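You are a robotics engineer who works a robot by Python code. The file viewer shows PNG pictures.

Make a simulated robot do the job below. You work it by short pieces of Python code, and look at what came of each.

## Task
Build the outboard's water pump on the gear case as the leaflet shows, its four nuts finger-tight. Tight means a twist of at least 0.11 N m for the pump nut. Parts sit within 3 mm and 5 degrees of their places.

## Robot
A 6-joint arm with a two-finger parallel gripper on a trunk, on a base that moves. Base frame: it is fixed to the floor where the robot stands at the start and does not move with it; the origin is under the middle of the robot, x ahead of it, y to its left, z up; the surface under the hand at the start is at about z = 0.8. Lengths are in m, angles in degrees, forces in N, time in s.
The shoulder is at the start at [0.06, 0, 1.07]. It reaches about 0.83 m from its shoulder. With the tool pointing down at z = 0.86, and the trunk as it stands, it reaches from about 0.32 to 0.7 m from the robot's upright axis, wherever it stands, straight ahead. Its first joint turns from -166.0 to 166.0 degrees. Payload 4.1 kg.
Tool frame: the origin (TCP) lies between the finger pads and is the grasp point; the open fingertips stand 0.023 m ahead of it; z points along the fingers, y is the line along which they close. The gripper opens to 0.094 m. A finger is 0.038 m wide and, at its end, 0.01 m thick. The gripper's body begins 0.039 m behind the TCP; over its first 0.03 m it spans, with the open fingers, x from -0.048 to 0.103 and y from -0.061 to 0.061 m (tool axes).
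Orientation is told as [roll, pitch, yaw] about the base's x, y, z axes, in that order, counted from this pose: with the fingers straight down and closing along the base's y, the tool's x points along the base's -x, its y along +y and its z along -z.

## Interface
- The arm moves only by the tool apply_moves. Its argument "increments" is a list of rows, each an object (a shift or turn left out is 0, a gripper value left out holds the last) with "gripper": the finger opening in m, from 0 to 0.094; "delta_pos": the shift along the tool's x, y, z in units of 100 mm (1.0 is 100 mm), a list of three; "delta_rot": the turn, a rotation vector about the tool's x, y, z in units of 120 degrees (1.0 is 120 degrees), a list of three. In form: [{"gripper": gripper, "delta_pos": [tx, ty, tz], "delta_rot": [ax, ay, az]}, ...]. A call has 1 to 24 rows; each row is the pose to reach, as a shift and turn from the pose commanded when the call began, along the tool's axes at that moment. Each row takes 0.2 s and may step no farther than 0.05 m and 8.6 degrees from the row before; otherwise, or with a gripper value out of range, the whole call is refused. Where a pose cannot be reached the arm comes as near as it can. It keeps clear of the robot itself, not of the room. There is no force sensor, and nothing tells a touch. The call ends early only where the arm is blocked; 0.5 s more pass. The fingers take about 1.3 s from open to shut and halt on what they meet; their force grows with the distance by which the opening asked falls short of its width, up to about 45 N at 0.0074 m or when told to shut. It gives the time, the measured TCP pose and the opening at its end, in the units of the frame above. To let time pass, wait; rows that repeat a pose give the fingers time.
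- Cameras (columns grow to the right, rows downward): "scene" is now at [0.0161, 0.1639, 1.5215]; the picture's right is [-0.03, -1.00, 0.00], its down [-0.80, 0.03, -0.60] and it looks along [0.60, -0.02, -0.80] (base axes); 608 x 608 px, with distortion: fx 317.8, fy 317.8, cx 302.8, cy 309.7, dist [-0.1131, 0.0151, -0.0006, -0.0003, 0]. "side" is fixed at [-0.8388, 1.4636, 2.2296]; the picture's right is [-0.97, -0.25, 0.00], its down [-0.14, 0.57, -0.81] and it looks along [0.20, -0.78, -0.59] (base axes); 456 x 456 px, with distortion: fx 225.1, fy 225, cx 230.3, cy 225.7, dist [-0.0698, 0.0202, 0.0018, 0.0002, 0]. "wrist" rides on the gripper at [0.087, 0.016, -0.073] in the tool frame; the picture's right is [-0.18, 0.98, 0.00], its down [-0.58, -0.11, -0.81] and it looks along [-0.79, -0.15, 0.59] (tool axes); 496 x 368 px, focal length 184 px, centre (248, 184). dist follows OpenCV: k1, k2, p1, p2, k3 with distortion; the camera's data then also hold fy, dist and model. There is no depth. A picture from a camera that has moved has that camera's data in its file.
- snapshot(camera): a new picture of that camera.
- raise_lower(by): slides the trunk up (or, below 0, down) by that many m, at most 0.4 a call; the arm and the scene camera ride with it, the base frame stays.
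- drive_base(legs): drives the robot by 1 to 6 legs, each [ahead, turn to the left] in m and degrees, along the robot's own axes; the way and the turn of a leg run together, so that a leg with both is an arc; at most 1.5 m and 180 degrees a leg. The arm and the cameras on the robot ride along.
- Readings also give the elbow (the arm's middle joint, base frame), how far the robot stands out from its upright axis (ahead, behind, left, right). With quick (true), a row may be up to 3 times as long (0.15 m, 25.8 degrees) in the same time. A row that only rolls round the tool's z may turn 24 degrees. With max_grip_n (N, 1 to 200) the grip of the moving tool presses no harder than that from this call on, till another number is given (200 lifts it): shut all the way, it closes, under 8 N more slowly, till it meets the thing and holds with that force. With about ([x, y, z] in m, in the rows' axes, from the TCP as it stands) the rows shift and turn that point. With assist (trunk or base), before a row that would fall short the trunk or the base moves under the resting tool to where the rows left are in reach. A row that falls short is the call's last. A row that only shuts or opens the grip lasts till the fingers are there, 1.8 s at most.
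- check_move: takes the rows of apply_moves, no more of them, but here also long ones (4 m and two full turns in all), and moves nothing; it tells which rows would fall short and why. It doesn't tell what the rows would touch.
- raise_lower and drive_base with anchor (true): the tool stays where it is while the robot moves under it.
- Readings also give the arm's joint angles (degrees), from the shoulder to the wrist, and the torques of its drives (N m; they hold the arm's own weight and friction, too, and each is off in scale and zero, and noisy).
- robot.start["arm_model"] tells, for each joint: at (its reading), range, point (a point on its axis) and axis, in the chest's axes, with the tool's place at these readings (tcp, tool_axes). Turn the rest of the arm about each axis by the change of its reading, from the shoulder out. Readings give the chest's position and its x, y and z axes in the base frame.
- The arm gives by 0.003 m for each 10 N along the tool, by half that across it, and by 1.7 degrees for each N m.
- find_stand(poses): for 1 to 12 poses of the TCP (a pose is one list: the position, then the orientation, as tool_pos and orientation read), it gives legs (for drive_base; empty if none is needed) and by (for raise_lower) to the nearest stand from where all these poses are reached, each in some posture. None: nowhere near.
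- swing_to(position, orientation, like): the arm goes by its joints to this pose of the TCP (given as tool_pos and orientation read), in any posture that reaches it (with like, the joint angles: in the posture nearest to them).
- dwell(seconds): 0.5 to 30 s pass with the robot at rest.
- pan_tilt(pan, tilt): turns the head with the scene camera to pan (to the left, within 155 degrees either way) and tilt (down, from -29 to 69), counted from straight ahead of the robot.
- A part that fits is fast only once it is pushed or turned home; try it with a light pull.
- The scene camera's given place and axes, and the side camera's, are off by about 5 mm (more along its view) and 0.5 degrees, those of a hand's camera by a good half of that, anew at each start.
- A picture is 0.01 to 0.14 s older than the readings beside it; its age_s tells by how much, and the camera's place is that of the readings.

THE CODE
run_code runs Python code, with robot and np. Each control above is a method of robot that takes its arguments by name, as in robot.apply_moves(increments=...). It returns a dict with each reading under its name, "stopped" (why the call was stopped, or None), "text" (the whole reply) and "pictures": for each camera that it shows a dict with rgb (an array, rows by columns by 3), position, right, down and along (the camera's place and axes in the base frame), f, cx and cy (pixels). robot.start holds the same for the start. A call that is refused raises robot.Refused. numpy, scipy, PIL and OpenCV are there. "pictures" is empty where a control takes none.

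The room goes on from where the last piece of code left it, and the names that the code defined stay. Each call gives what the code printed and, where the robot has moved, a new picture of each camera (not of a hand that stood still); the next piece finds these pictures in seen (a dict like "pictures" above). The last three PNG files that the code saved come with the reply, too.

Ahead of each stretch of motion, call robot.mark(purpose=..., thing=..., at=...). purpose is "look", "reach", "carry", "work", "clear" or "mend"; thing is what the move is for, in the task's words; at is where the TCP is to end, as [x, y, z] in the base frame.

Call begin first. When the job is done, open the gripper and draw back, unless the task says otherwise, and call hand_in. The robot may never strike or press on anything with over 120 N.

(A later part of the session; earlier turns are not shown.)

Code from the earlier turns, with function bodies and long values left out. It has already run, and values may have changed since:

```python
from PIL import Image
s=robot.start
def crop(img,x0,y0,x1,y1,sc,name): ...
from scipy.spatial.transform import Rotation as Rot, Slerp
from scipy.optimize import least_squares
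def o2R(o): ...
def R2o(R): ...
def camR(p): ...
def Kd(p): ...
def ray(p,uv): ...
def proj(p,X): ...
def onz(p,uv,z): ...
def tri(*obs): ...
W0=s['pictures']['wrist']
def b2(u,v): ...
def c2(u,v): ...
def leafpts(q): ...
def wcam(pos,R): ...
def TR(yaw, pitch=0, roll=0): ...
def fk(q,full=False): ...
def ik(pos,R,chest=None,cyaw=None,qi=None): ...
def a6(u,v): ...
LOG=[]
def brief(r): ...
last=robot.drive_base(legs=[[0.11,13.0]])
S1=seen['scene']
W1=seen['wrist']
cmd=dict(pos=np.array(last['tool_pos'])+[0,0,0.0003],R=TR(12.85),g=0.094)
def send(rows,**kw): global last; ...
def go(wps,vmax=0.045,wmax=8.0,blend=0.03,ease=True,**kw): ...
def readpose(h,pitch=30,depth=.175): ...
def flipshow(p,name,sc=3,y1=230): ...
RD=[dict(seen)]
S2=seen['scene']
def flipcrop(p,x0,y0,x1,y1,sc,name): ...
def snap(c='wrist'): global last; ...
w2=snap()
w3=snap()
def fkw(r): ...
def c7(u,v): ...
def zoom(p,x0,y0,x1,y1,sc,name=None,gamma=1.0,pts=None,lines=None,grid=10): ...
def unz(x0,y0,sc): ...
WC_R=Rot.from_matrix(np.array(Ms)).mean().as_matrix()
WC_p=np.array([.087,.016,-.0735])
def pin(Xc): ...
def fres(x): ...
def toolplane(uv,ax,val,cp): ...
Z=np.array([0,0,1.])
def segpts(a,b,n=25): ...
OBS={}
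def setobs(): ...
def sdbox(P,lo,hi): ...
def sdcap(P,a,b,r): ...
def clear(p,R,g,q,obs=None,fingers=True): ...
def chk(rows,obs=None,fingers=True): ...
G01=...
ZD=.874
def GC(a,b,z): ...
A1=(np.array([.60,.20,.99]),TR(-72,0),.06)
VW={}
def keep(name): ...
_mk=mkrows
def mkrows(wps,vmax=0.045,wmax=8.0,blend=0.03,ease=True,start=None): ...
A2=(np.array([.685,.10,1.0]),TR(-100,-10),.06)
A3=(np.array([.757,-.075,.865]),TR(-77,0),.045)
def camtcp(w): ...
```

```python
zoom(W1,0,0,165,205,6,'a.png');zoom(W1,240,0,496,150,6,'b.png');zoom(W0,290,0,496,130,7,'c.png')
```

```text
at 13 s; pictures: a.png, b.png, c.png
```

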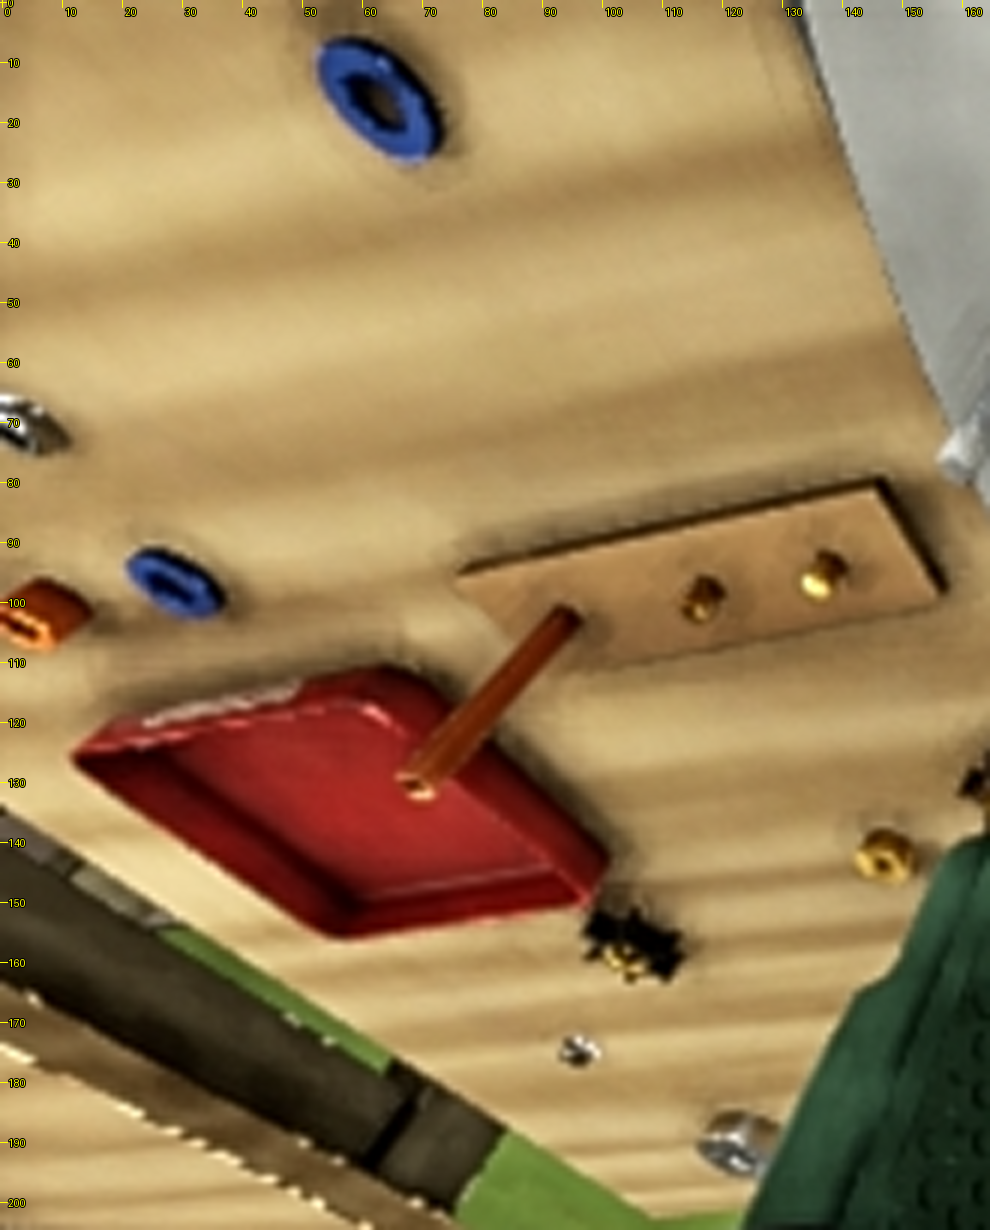

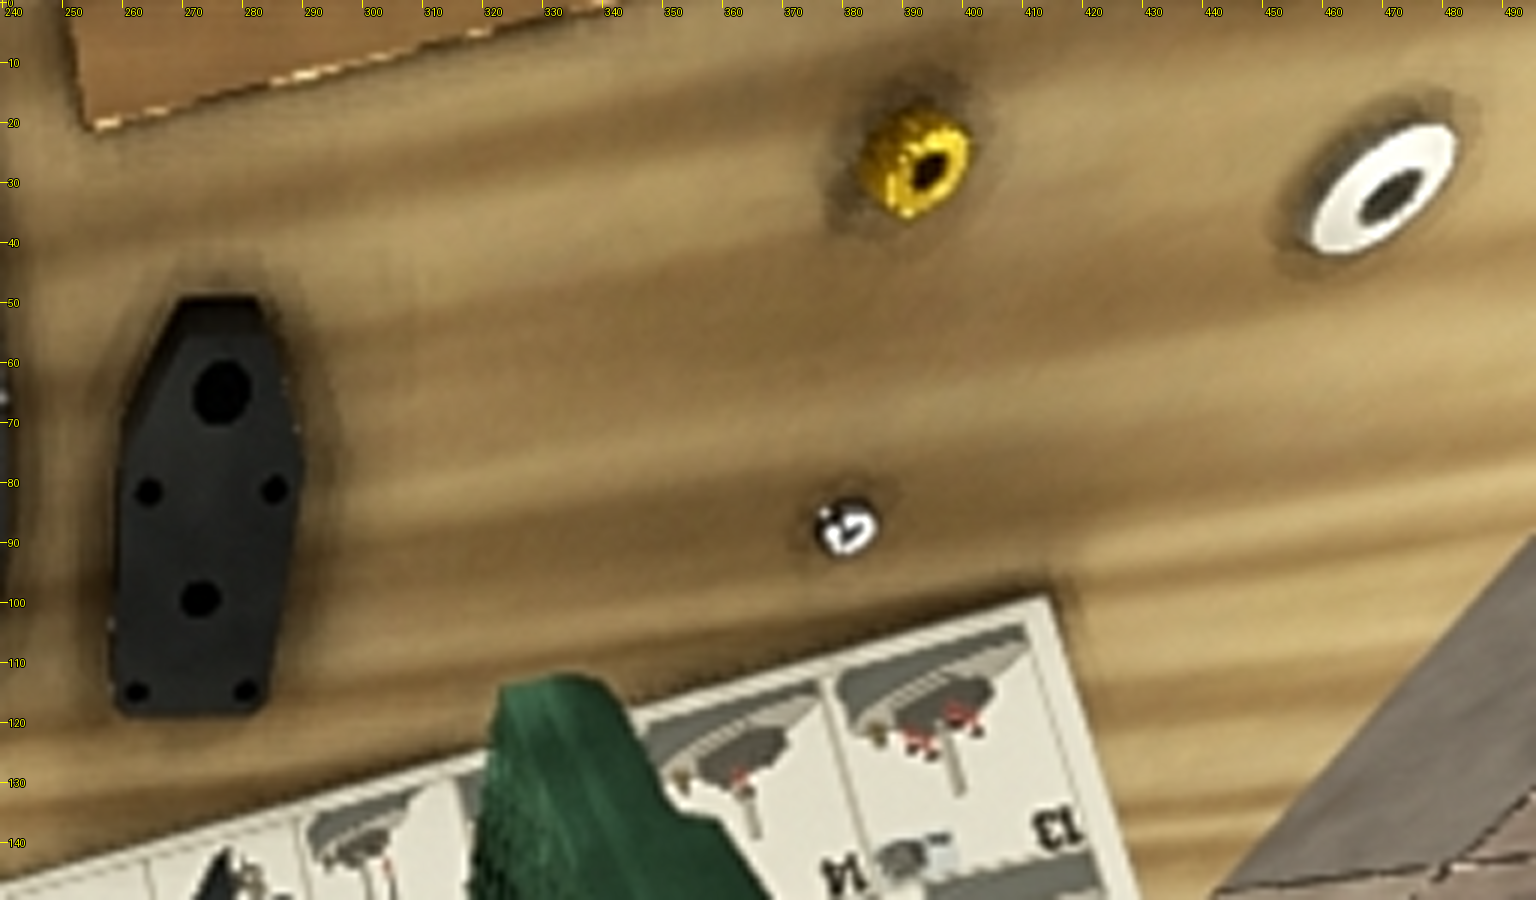

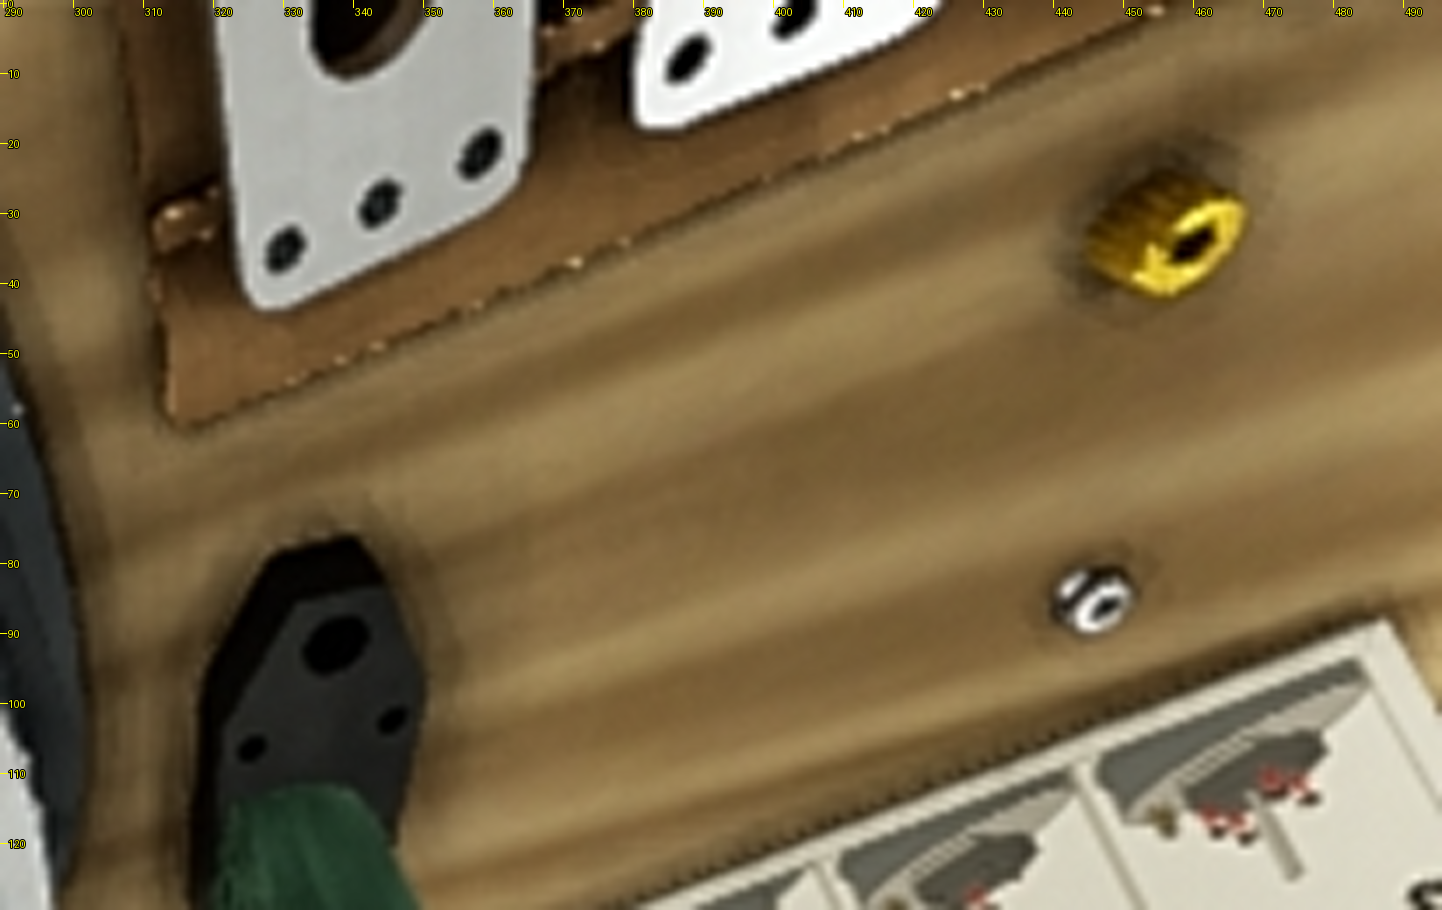

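```python
SA=VW['A2s']
zoom(SA,155,285,345,420,8,'a.png');zoom(S1,335,255,460,385,9,'b.png');zoom(S2,410,230,540,380,8,'c.png')
```

```text
at 13 s; pictures: a.png, b.png, c.png
```

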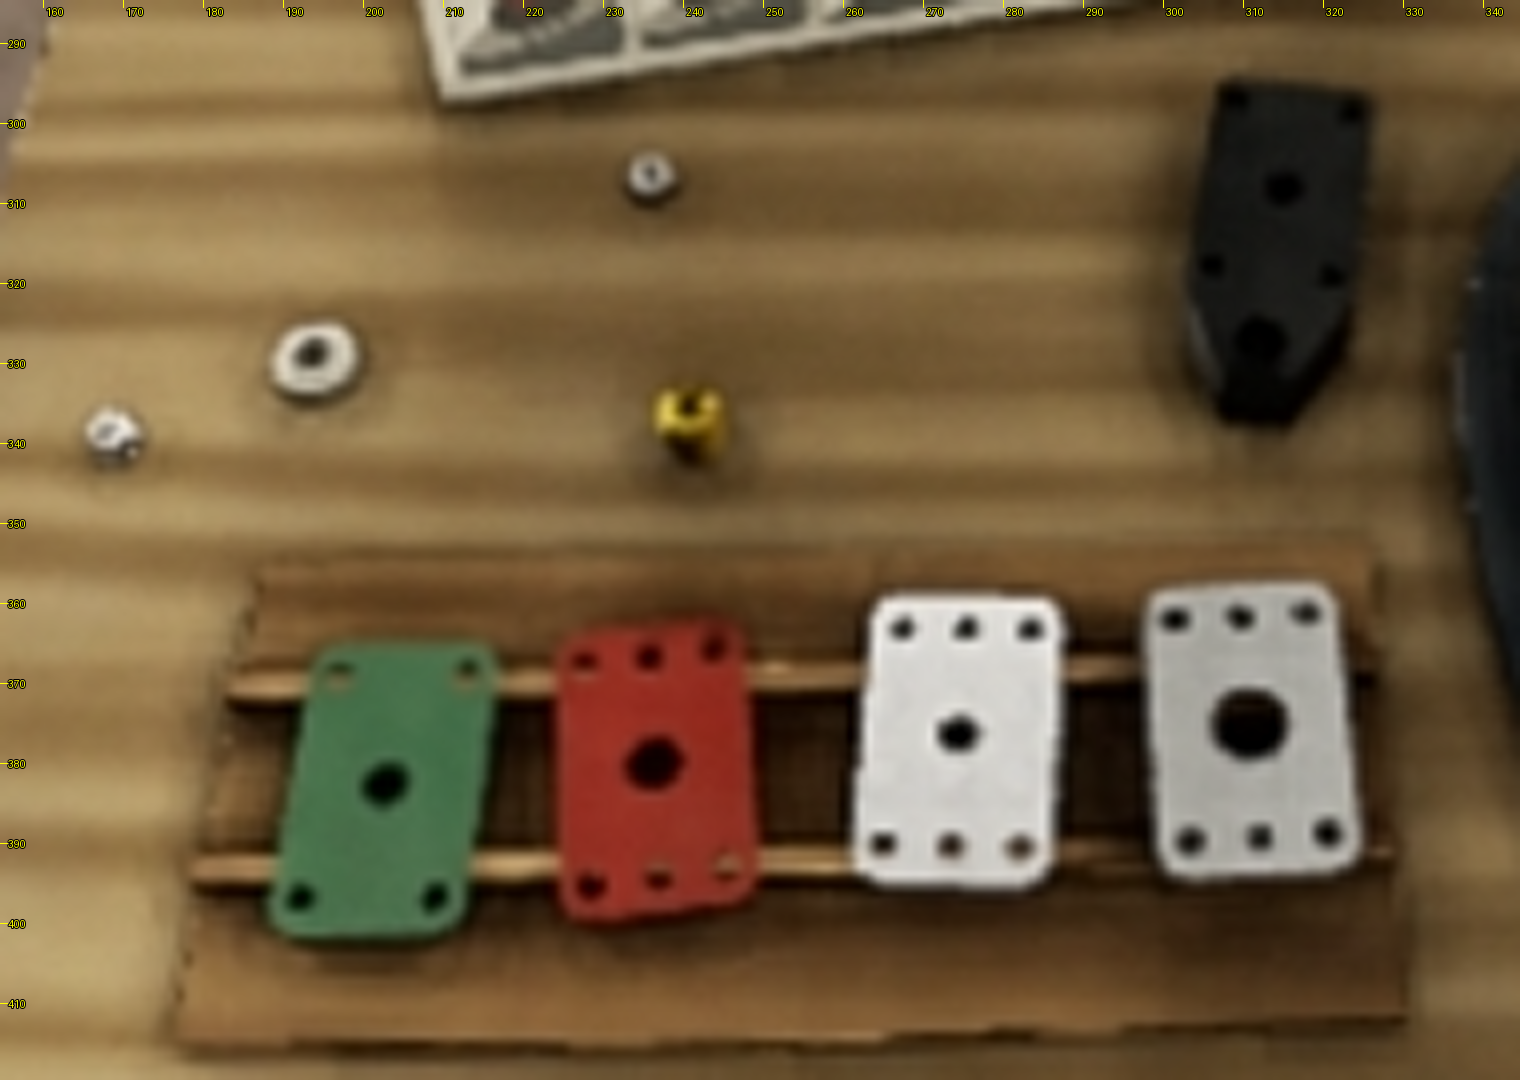

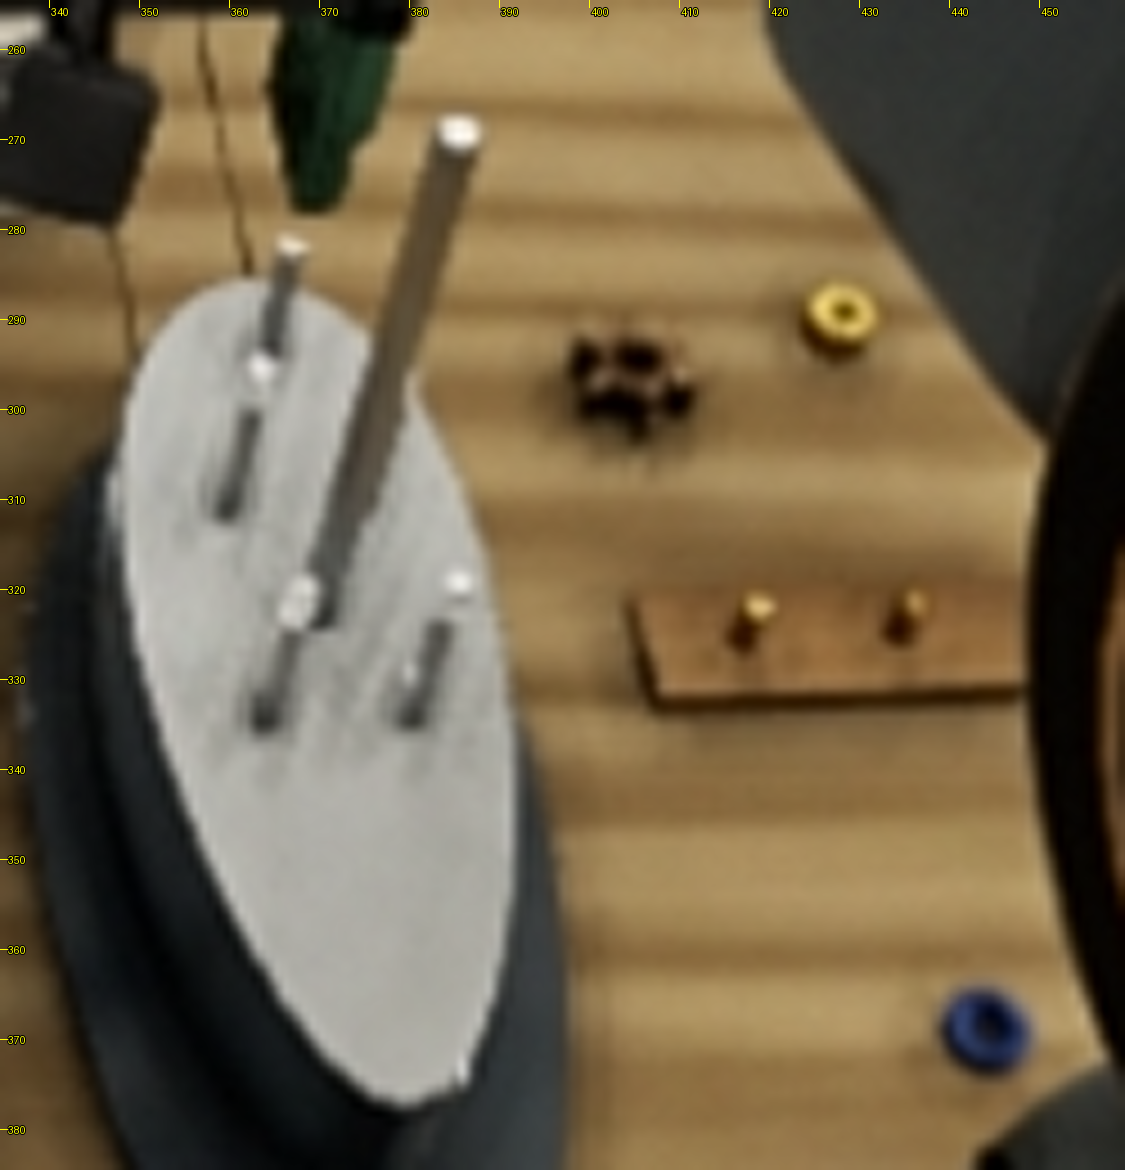

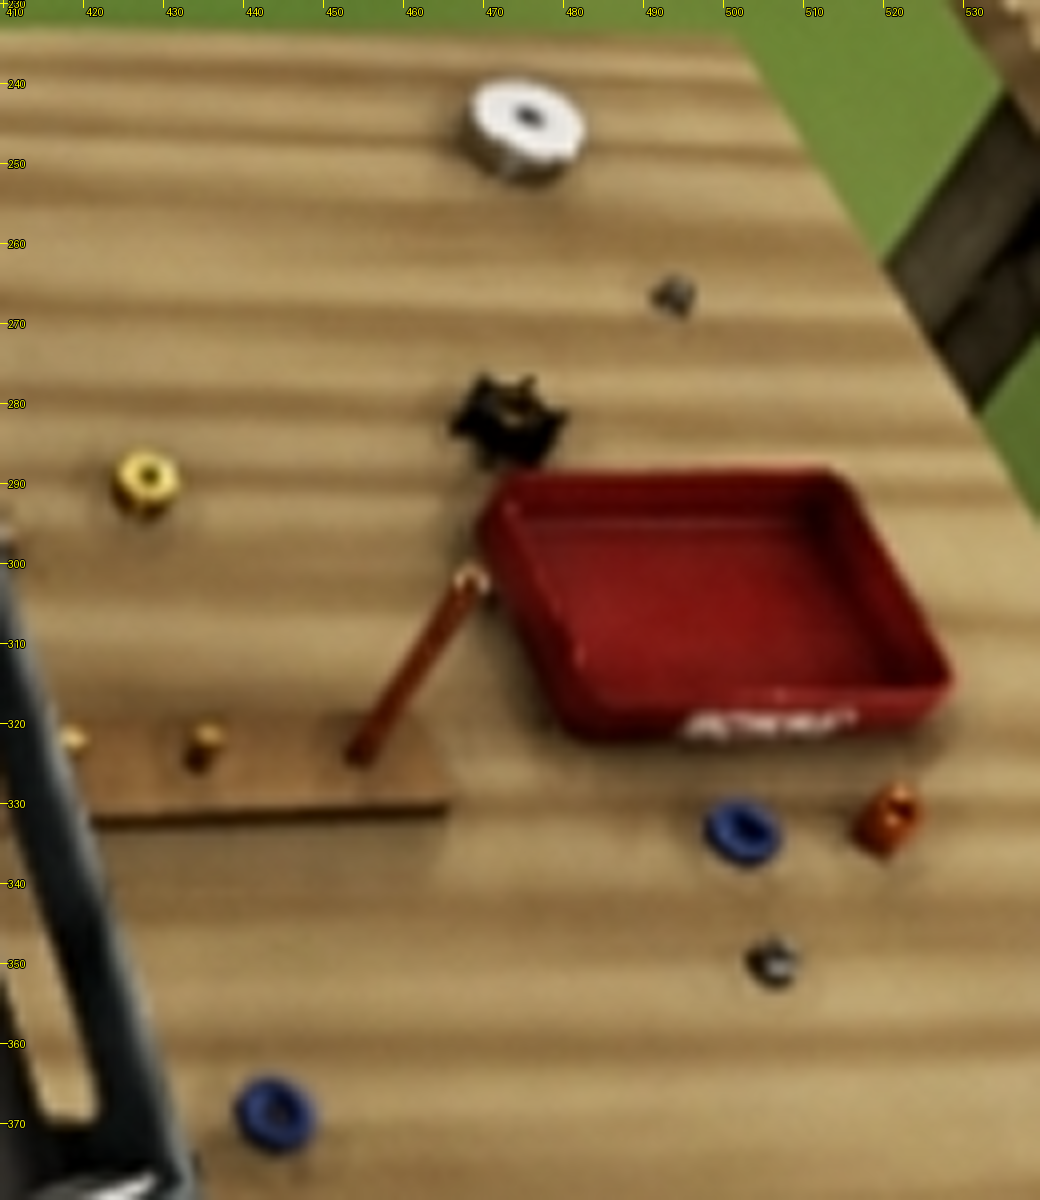

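```python
from scipy.sparse import lil_matrix
W0['r']={a:b for a,b in s.items() if a!='pictures'};VW['W0']=W0
W1['r']={'tool_pos':[0.5051,0.1786,1.1238],'orientation':[0,0,12.9]};VW['W1']=W1
WC_R0=WC_R.copy();WC_p0=np.array([.087,.016,-.073])
def handpose(w):
    Rc=camR(w)@WC_R0.T;pc=np.array(w['position'])-Rc@WC_p0
    Rm=o2R(w['r']['orientation']);pm=np.array(w['r']['tool_pos'])
    return (pc+pm)/2,Rot.from_matrix([Rc,Rm]).mean().as_matrix()
OB={}
def add(view,x0,y0,sc,**pts):
    f=unz(x0,y0,sc)
    for k,v in pts.items(): OB[(view,k)]=f(*v)
for k,(a,b) in G01.items(): OB[('W0',k)]=a;OB[('W1',k)]=b
OB[('W0','SHt')]=(275.8,202)
add('A1',130,60,6,FLb=(655,516),FLt=(646,755),FRb=(680,633),FRt=(669,858),RODb=(903,564),RODt=(925,737),SHb=(521,586),d1t=(706,773),d2t=(718,841))
add('A2',130,50,6,RODb=(563,294),RODt=(521,417),FRb=(417,522),d1t=(725,762),d2t=(802,854),hcN=(627,688),hcF=(727,638),tubeb=(880,912))
add('A2',0,0,6,FLb=(1056,667),NLb=(838,840),NLt=(680,1022),NRb=(987,963),NRt=(874,1151),SHb=(1012,828),bFL=(66,228),bFM=(197,333),bFR=(314,428),bC=(140,446),bNM=(92,550),bNR=(198,623),hNR=(741,57))
add('A1',0,0,4,bFM=(398,84),bFR=(457,184),bC=(263,105),bNM=(137,130),bNR=(214,221),hG=(837,90),hC=(1097,117),hNR=(949,199),hFR=(1213,223))
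add('A3',0,0,5,d1t=(224,462),d2t=(541,755),hcF=(178,64),tubeb=(779,890))
add('W1',0,0,6,d1t=(819,583),d2t=(699,607),hcN=(876,490),hcF=(940,592),tubeb=(567,617),tubet=(416,785),blue1=(377,100),blue2=(172,586),grom=(20,626),bush=(884,861),imp=(623,965),nut4=(578,1054),cup=(738,1156))
add('W1',240,0,6,hG=(222,393),hC=(200,598),hNR=(148,492),hNL=(274,490),hFR=(136,691),hFL=(245,691),sleeve=(928,171),nut2=(850,531),sling=(1390,196),leafBL=(1046,597))
add('W0',290,0,7,bFR=(285,249),bFM=(380,203),bFL=(480,153),wFR=(688,58),hG=(336,644),hNR=(252,748),hNL=(392,720),sleeve=(1193,243),nut2=(1105,606),leafBL=(1385,620))
add('W0',0,0,3,blue1=(503,284),bush=(656,513),blue2=(410,457),nut3=(369,414))
add('S',155,285,8,hG=(1261,339),hC=(1284,188),hNR=(1332,275),hNL=(1211,264),hFR=(1352,110),hFL=(1235,97),sleeve=(688,406),nut2=(650,172),nut1=(107,433),sling=(313,353),leafBL=(442,100),
    bFL=(1174,618),bFM=(1240,616),bFR=(1305,613),bC=(1249,723),bNL=(1189,841),bNM=(1259,837),bNR=(1327,833),wFR=(1030,629),wFL=(902,628),wC=(958,733),wNL=(882,844),wNR=(1019,847),
    rFL=(583,661),rFR=(712,648),rC=(654,763),rNL=(591,885),rNR=(727,868),gFL=(339,673),gFR=(467,672),gC=(385,783),gNL=(300,897),gNR=(434,897))
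add('S',335,255,9,SHt=(459,132),RODt=(291,245),NRt=(459,581),FLb=(226,512),NLb=(264,722),NRb=(411,718),d1t=(759,606),d2t=(913,602),hcN=(657,694),bush=(844,311),blue1=(991,1025))
add('S',410,230,8,cup=(529,116),nut4=(676,291),imp=(512,400),tubet=(470,580),tubeb=(358,753),blue2=(749,828),grom=(900,803),nut3=(779,965))
FOB=[(1,-1,.0937,(170.5,138)),(1,-1,.0502,(200.3,133.2)),(1,1,.0937,(323,114)),(1,1,.0502,(283.5,120)),(-1,-1,.0937,(194,173)),(-1,-1,.0502,(217.6,169.5)),(-1,1,.0937,(316,157.5)),
     (1,-1,.0451,(206,132.5)),(1,1,.0451,(279.6,120.7)),(-1,-1,.0451,(223,168.5)),(1,-1,.0602,(195.3,134)),(1,1,.0602,(292.8,118.6)),(-1,-1,.0602,(213.8,170))]
def pin(Xc): Xc=np.atleast_2d(Xc);return np.c_[247.5+184.1*Xc[:,0]/Xc[:,2],183.5+184.1*Xc[:,1]/Xc[:,2]]
rv=lambda x:Rot.from_rotvec(x).as_matrix()
def BA(verbose=True):
    global WC_p,WC_R,SC,PTS,VP,FA,FD
    cnt={}
    for v,k in OB: cnt[k]=cnt.get(k,0)+1
    names=[k for k in cnt if cnt[k]>1];views=sorted({v for v,k in OB if v!='S'})
    HP={v:handpose(VW[v]) for v in views}
    X0=[tri(*[((S1 if v=='S' else VW[v]),uv) for (v,kk),uv in OB.items() if kk==k])[0] for k in names]
    ob={v:([names.index(k) for (vv,k) in OB if vv==v and k in names],np.array([uv for (vv,k),uv in OB.items() if vv==v and k in names])) for v in views+['S']}
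    nv=len(views);SR=camR(S1)
    def unpack(x):
        M=SR@rv(x[9:12]);sc=dict(S1,position=S1['position']+x[6:9],right=M[:,0],down=M[:,1],along=M[:,2])
        vp={v:(HP[v][0]+x[14+6*i:17+6*i],rv(x[17+6*i:20+6*i])@HP[v][1]) for i,v in enumerate(views)}
        return WC_p0+x[:3],WC_R0@rv(x[3:6]),sc,vp,x[14+6*nv:].reshape(-1,3)
    def f(x,split=False):
        cp,cR,sc,vp,X=unpack(x);R={}
        for v in views:
            p,Rh=vp[v];R[v]=(pin(((X[ob[v][0]]-p)@Rh-cp)@cR)-ob[v][1])/.4
        R['S']=(proj(sc,X[ob['S'][0]])-ob['S'][1])/.4
        R['F']=(pin((np.array([(a*x[12],b*(w/2+x[13]),.023) for a,b,w,_ in FOB])-cp)@cR)-np.array([o[3] for o in FOB]))/.6
        if split: return R
        d=x[14:14+6*nv].reshape(-1,6)
        return np.concatenate([a.ravel() for a in R.values()]+[x[:3]/.003,x[3:6]/.006,x[6:9]/.008,x[9:12]/.012,[(x[12]-.018)/.002,x[13]/.001],(d[:,:3]/.0007).ravel(),(d[:,3:]/.002).ravel()])
    x0=np.r_[np.zeros(12),.018,0,np.zeros(6*nv),np.ravel(X0)]
    r=least_squares(f,x0,loss='soft_l1',f_scale=1.5,x_scale=1e-3)
    WC_p,WC_R,SC,VP,X=unpack(r.x);PTS=dict(zip(names,X));FA,FD=r.x[12:14]
    cov=np.linalg.inv(r.jac.T@r.jac);sd=np.sqrt(np.diag(cov))
    print('mount',WC_p,'sd',sd[:3],np.degrees(r.x[3:6]),'scene',r.x[6:9],np.degrees(r.x[9:12]),'finger',r.x[12:14])
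    for v,a in f(r.x,True).items():
        bad=[(names[ob[v][0][i]] if v!='F' else i,(a[i]*.4).round(1).tolist()) for i in range(len(a)) if np.linalg.norm(a[i])*.4>1.0]
        print(v,'rms px',round(np.sqrt((a**2).mean())*.4,2),((VP[v][0]-HP[v][0])*1000).round(1) if v in VP else '',bad)
    if verbose:
        for i,k in enumerate(names): print(k,X[i],(sd[14+6*nv+3*i:17+6*nv+3*i]*1000).round(1))
BA()
```

```text
mount [ 0.0867  0.0172 -0.0713] sd [0.0007 0.0003 0.0007] [-0.2162 -0.3304 -0.0487] scene [ 0.0006 -0.0038  0.0016] [0.4024 0.4214 0.0815] finger [0.018  0.0006]
A1 rms px 0.16 [ 0.1 -0.3  0.2] []
A2 rms px 0.13 [ 0.1  0.3 -0.5] []
A3 rms px 0.15 [-0.1  0.2 -0.2] []
W0 rms px 0.17 [0.1 0.3 0.2] []
W1 rms px 0.25 [-0.2 -0.4  0.3] [('d2t', [-1.5, 0.4])]
S rms px 0.13  []
F rms px 0.39  [(1, [1.1, -0.1]), (5, [1.3, -0.1])]
NLb [0.5267 0.0989 0.8741] [0.6 0.6 1. ]
NLt [0.5274 0.0989 0.9377] [0.6 0.6 0.8]
NRb [0.5359 0.0594 0.8734] [0.6 0.6 1.1]
NRt [0.536  0.0594 0.937 ] [0.6 0.6 0.9]
FLb [0.597  0.1148 0.8737] [0.6 0.6 1. ]
FLt [0.5974 0.1142 0.9388] [0.6 0.7 1. ]
FRb [0.6061 0.076  0.874 ] [0.6 0.7 1.1]
FRt [0.6056 0.0758 0.9391] [0.7 0.7 1. ]
RODb [0.6564 0.1078 0.8737] [0.6 0.7 1.1]
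RODt [0.6563 0.1074 0.924 ] [0.5 0.6 0.9]
SHb [0.5662 0.0883 0.8739] [0.6 0.6 1. ]
SHt [0.5659 0.087  1.0635] [3.9 0.7 2.7]
d1t [ 0.6287 -0.0527  0.8257] [0.7 0.7 1.1]
d2t [ 0.6395 -0.1013  0.8259] [0.8 0.9 1.2]
hcN [ 0.6041 -0.0273  0.8081] [0.8 1.  1.6]
hcF [ 0.6406 -0.0192  0.8077] [0.8 0.7 1.3]
tubeb [ 0.653 -0.159  0.81 ] [0.8 1.2 1.4]
bFL [0.4475 0.2387 0.8328] [0.8 0.8 1. ]
bFM [0.4524 0.2194 0.8326] [0.7 0.8 1. ]
bFR [0.4572 0.1999 0.8327] [0.7 0.7 1. ]
bC [0.4173 0.211  0.8323] [0.9 0.8 1.1]
bNM [0.3825 0.2018 0.8325] [1.  0.8 1.1]
bNR [0.3876 0.1827 0.8327] [1.  0.8 1.1]
hNR [0.5855 0.2115 0.8301] [0.6 0.7 1. ]
hG [0.5566 0.2305 0.8295] [0.7 0.7 1.2]
hC [0.6207 0.2331 0.829 ] [0.8 0.8 1.8]
hFR [0.6574 0.2148 0.8302] [0.9 0.8 1.9]
tubet [ 0.6522 -0.1582  0.9094] [2.1 2.4 2.6]
blue1 [ 0.5084 -0.1218  0.8053] [1.2 1.8 2.5]
blue2 [ 0.6505 -0.3037  0.8047] [2.2 3.1 3.1]
grom [ 0.6577 -0.3517  0.8225] [2.3 3.5 3.1]
bush [ 0.7715 -0.092   0.8088] [4.6 2.7 4.8]
imp [ 0.8242 -0.2319  0.8279] [4.6 3.9 4.5]
nut4 [ 0.9274 -0.3279  0.8052] [6.1 5.2 5.2]
cup [ 1.0035 -0.2689  0.8238] [8.  5.4 5.8]
hNL [0.5844 0.252  0.8284] [2.  1.3 3.5]
hFL [0.6576 0.2562 0.8274] [6.7 2.1 9.5]
sleeve [0.5    0.4112 0.8204] [1.2 1.9 2.6]
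nut2 [0.5997 0.4584 0.8084] [2.  2.6 3.2]
sling [0.5028 0.5484 0.8103] [1.5 2.9 3. ]
leafBL [0.6227 0.5479 0.8036] [2.3 3.3 3.3]
wFR [0.4432 0.2835 0.8186] [1.2 1.6 3. ]
nut3 [ 0.5959 -0.305   0.8035] [3.8 4.9 5.8]
at 13 s; pictures: none, as the robot has not moved
```

```python
def wcam(pos,R,rgb=None):
    M=R@WC_R; return dict(position=np.array(pos)+R@WC_p,right=M[:,0],down=M[:,1],along=M[:,2],f=184.1,cx=247.5,cy=183.5,rgb=rgb,hp=np.array(pos),hR=R)
def look(name,sync=True):
    w=keep(name);p,R=handpose(w);w['cal']=wcam(p,R,w['rgb'])
    print('look',name,'true-cmd mm',((p-cmd['pos'])*1000).round(1),'deg',Rot.from_matrix(R@cmd['R'].T).as_rotvec(degrees=True).round(2))
    if sync is True: cmd['pos']=p.copy();cmd['R']=R.copy()
    elif sync=='pos': cmd['pos']=p.copy()
    return w['cal']
for v in VP: VW[v]['cal']=wcam(*VP[v],VW[v]['rgb'])
TZ=.799
def scz(name,z): return onz(SC,OB[('S',name)],z)
print([ (k,scz(k,z).round(4)) for k,z in dict(bush=.811,blue1=.805,blue2=.805,sleeve=.823,nut1=.81,nut2=.81,nut3=.81,nut4=.81,sling=.809,imp=.82,cup=.82,grom=.823).items()])
SH=np.array([.5663,.0873]);ZT=1.064;ROD=np.array([.6563,.1076]);setobs()
OBS['studs']=(np.vstack([segpts(GC(a,b,ZD),GC(a,b,.939),12) for a in(-.036,.036) for b in(-.02,.02)]),.004)
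OBS['rod']=(segpts([*ROD,ZD],[*ROD,.924],10),.0035);OBS['tube']=(segpts([.653,-.159,.81],[.653,-.159,.91]),.005)
cmd['pos'],cmd['R']=VP['A3'][0].copy(),VP['A3'][1].copy()
B=scz('bush',.811)
robot.mark(purpose='reach',thing='brass bush',at=[B[0],B[1],.825])
go([(np.array([B[0],B[1],.846]),TR(-77),.045)]);c=look('bush0')
def circ(C,r,R=None,n=48):
    t=np.linspace(0,2*np.pi,n+1);P=np.c_[np.cos(t),np.sin(t),0*t]*r
    return np.array(C)+(P if R is None else P@R.T)
zoom(c,200,95,300,175,12,'a.png',lines=[proj(c,circ(B,.01)),proj(c,circ(B,.004))])
```

```text
[('bush', array([ 0.77  , -0.0915,  0.811 ])), ('blue1', array([ 0.5085, -0.1227,  0.805 ])), ('blue2', array([ 0.6506, -0.3036,  0.805 ])), ('sleeve', array([0.4992, 0.4106, 0.823 ])), ('nut1', array([0.4582, 0.6053, 0.81  ])), ('nut2', array([0.5993, 0.4581, 0.81  ])), ('nut3', array([ 0.5904, -0.3004,  0.81  ])), ('nut4', array([ 0.9218, -0.3245,  0.81  ])), ('sling', array([0.5031, 0.5487, 0.809 ])), ('imp', array([ 0.8312, -0.2362,  0.82  ])), ('cup', array([ 1.0094, -0.2714,  0.82  ])), ('grom', array([ 0.6576, -0.3514,  0.823 ]))]
rows 1 ik 0 q end [23.6 67.8  0.  51.1 -0.  61.1 66.2] max step 8.5 clear {}
t 13.8 cmd [ 0.77   -0.0915  0.846 ] err mm [0.4 0.3 1. ] deg [ 0.4 -0.1 -0.1] w 0.0451 chest z 1.0696 stopped None
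look bush0 true-cmd mm [0.3 0.2 1.1] deg [ 0.44 -0.14 -0.09]
at 14 s; pictures: scene, wrist, side, a.png
```

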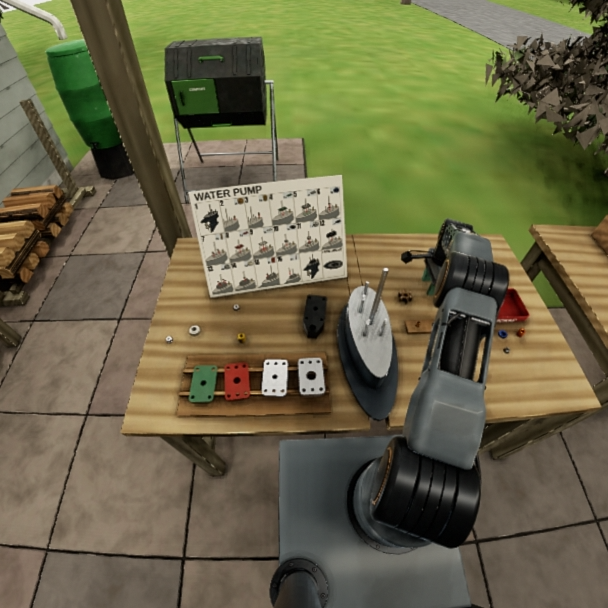

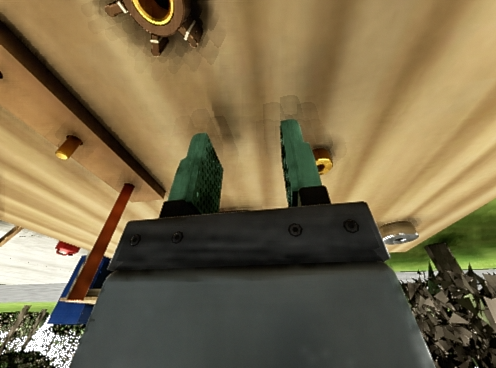

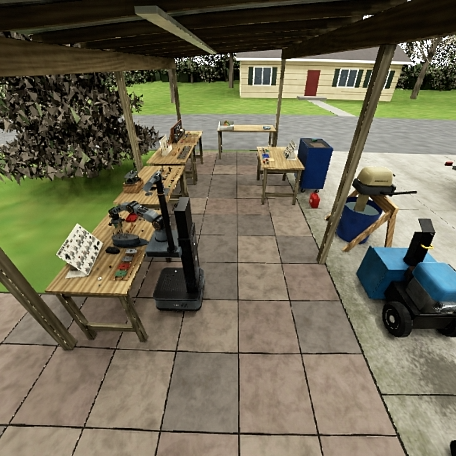

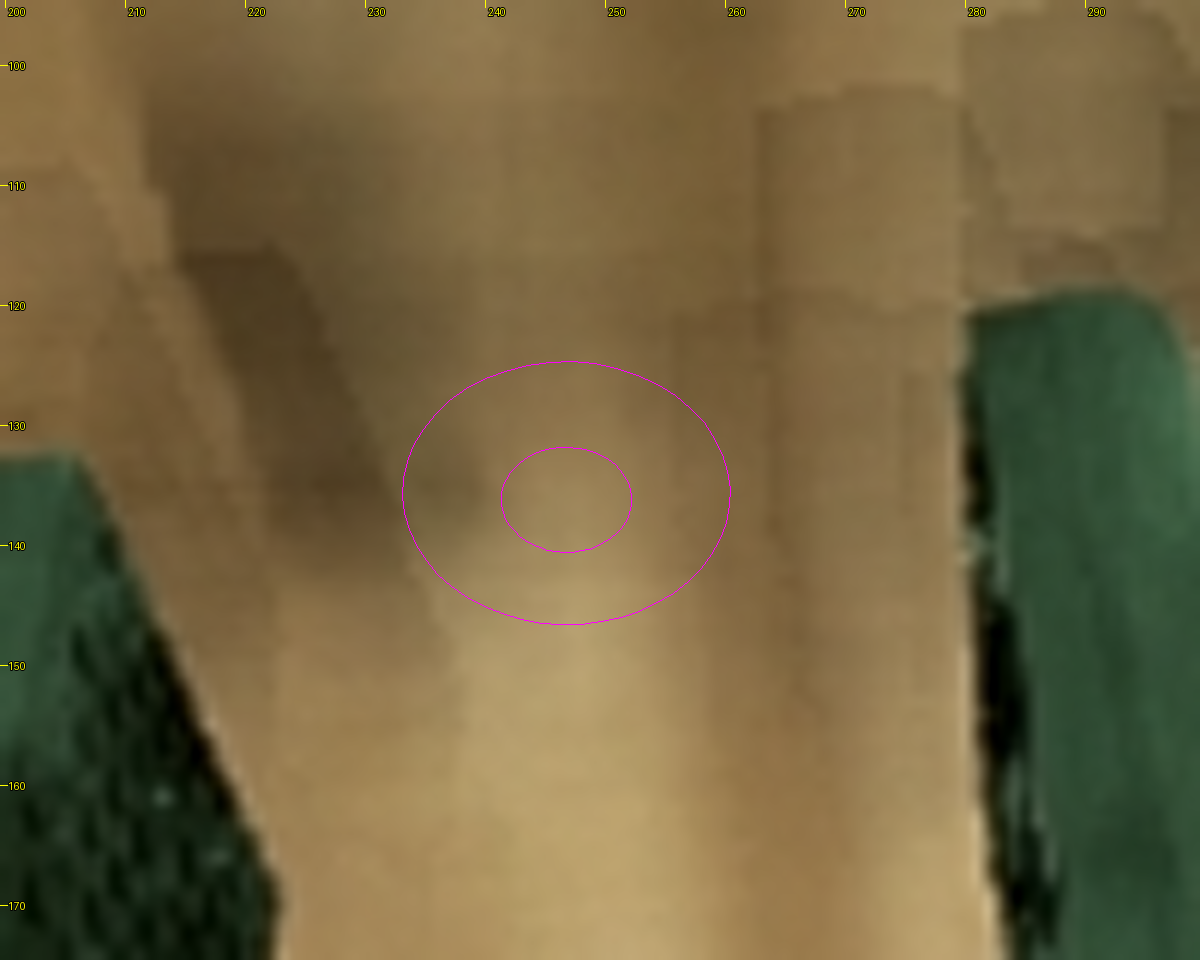

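```python
for v in ('A1','A2','A3','bush0'): print(v,proj(VW[v]['cal'],[B,PTS['d2t'],PTS['tubeb'],PTS['cup']]).round(1).tolist())
print(onz(c,(323.5,163),.811),onz(VW['A3']['cal'],(298,140),.811))
I=[zoom(VW['A1'],275,165,325,215,10),zoom(VW['A3'],280,110,330,160,10),zoom(c,295,135,345,185,10)]
Image.fromarray(np.hstack([np.array(i) for i in I])).save('a.png')
I=[zoom(x,385,250,460,325,7) for x in (S1,SA,seen['scene'])]
Image.fromarray(np.hstack([np.array(i) for i in I])).save('b.png')
print(last['text'])
```

```text
A1 [[300.6, 196.1], [249.3, 199.6], [251.5, 205.7], [349.2, 231.8]]
A2 [[327.7, 168.0], [263.4, 192.0], [276.3, 201.9], [451.3, 205.4]]
A3 [[264.4, 134.5], [107.7, 150.3], [155.5, 177.8], [395.9, 231.8]]
bush0 [[246.7, 136.3], [62.1, 155.6], [129.3, 185.5], [398.2, 240.9]]
[ 0.8367 -0.1177  0.811 ] [ 0.8001 -0.0963  0.811 ]
time: 13.8
tool_pos: [0.7704, -0.0912, 0.847]
orientation: [0.2, 0.4, -77.1]
gripper_width: 0.0451
joint angles: [23.9, 68.0, 0.0, 50.5, 0.5, 61.4, 65.8]
joint torques: [-1.24, -23.67, 0.23, -6.96, -0.06, -0.04, 0.17]
elbow: [0.465, -0.0349, 1.1527]
joints allow a turn about the tool's z of: [100.0, -230.0]
trunk travel left (down, up): [-0.5, 0.09]
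robot x, y, heading: [0.1081, 0.0162, 12.7]
stands out: [0.675, 0.264, 0.277, 0.299]
chest position: [0.1071, 0.0111, 1.0696]
chest axes: [[0.9751, 0.2219, 0.0003], [-0.2219, 0.9751, -0.0003], [-0.0003, 0.0002, 1.0]]
head pan, tilt: [-1.9, 53.1]
at 14 s; pictures: a.png, b.png
```

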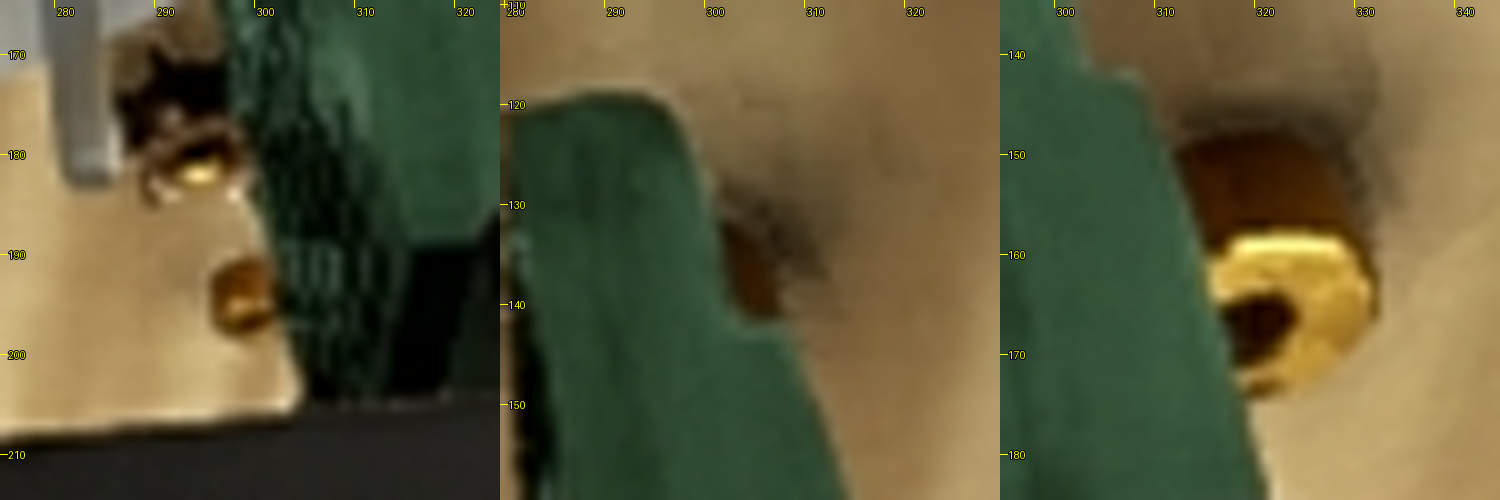

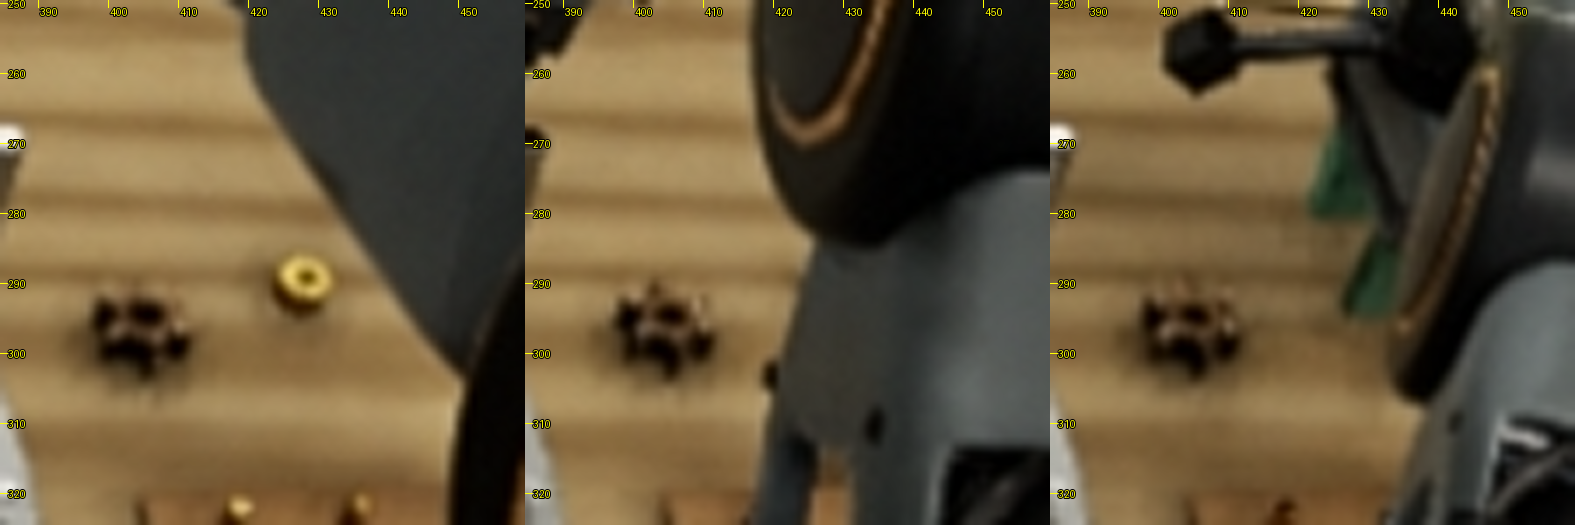

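```python
c2_=snap();print('changed',np.abs(c2_['rgb'][145:180,305:340].astype(float)-c['rgb'][145:180,305:340]).mean())
B=onz(c,(319.8,166.8),.811);print(B)
zoom(c,295,135,345,185,14,'a.png',lines=[proj(c,circ(B,.0105)),proj(c,circ(B,.004)),proj(c,circ(B-.012*Z,.0105))])
def tcp_for(P,R,loc): return np.array(P)-R@np.array(loc)
for pit in (12,15,18):
    R=TR(-13,pit);p=tcp_for([B[0],B[1],.808],R,(.004,0,.0195));print(pit,p,ik(p,R),ik(p+.025*Z,R),(p+R@[.018,0,.023])[2])
```

```text
changed 0.8468027210884354
[ 0.8353 -0.1226  0.811 ]
12 [ 0.8351 -0.1226  0.8279] (array([25.2, 86.6,  0. , 18.2, -0.1, 63.2,  0.7]), 0.0) (array([25.2, 81.6,  0. , 23.5, -0.1, 62.8,  0.7]), 0.0) 0.8016657197259831
15 [ 0.8341 -0.1224  0.8279] (array([25.1, 79. ,  0. , 33.3, -0.2, 52.6,  0.8]), 0.0) (array([25.1, 75.7,  0. , 35.5, -0.2, 53.8,  0.8]), 0.0) 0.800995792976553
18 [ 0.8331 -0.1221  0.8278] (array([25.1, 75.3,  0. , 41.2, -0.3, 45.5,  0.8]), 0.0) (array([25.1, 72.1,  0. , 42.9, -0.3, 46.9,  0.8]), 0.0) 0.8003450642717178
at 14 s; pictures: a.png
```

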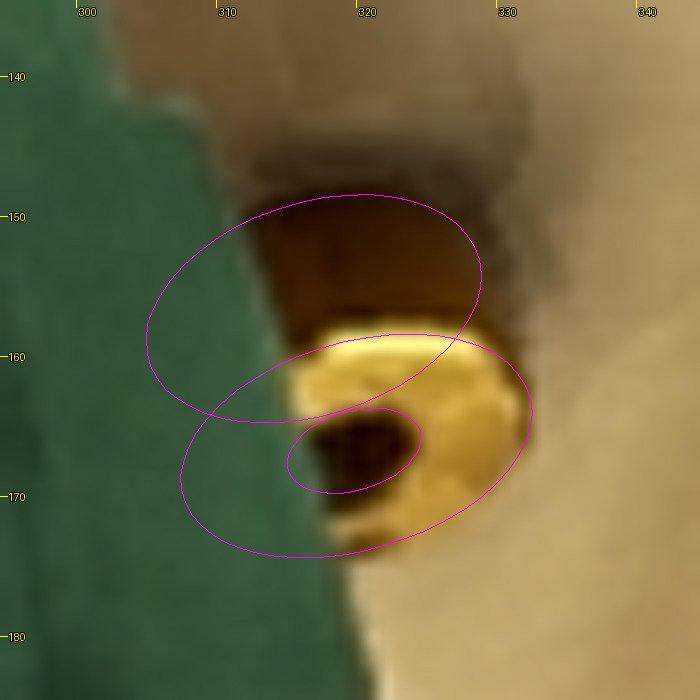

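```python
R=TR(-13,15);pg=tcp_for([B[0],B[1],.8082],R,(.004,0,.0195))
robot.mark(purpose='reach',thing='brass bush',at=list(pg))
go([(np.array([.80,-.108,.858]),TR(-45,9),.045),(pg+.02*Z,R,.045)]);c=look('bush1')
zoom(c,200,95,300,175,12,'a.png',lines=[proj(c,circ(B,.0105)),proj(c,circ(B,.004)),proj(c,circ(B-.012*Z,.0105))])
```

```text
rows 10 ik 0 q end [25.1 76.3  0.  35.1 -0.2 53.6  0.8] max step 8.5 clear {}
t 16.2 cmd [ 0.8341 -0.1224  0.8481] err mm [ 0.2  2.9 -1.4] deg [-0.1  0.   0.5] w 0.0451 chest z 1.0695 stopped None
look bush1 true-cmd mm [-0.   2.3 -1. ] deg [-0.1   0.02  0.46]
at 16 s; pictures: scene, wrist, side, a.png
```

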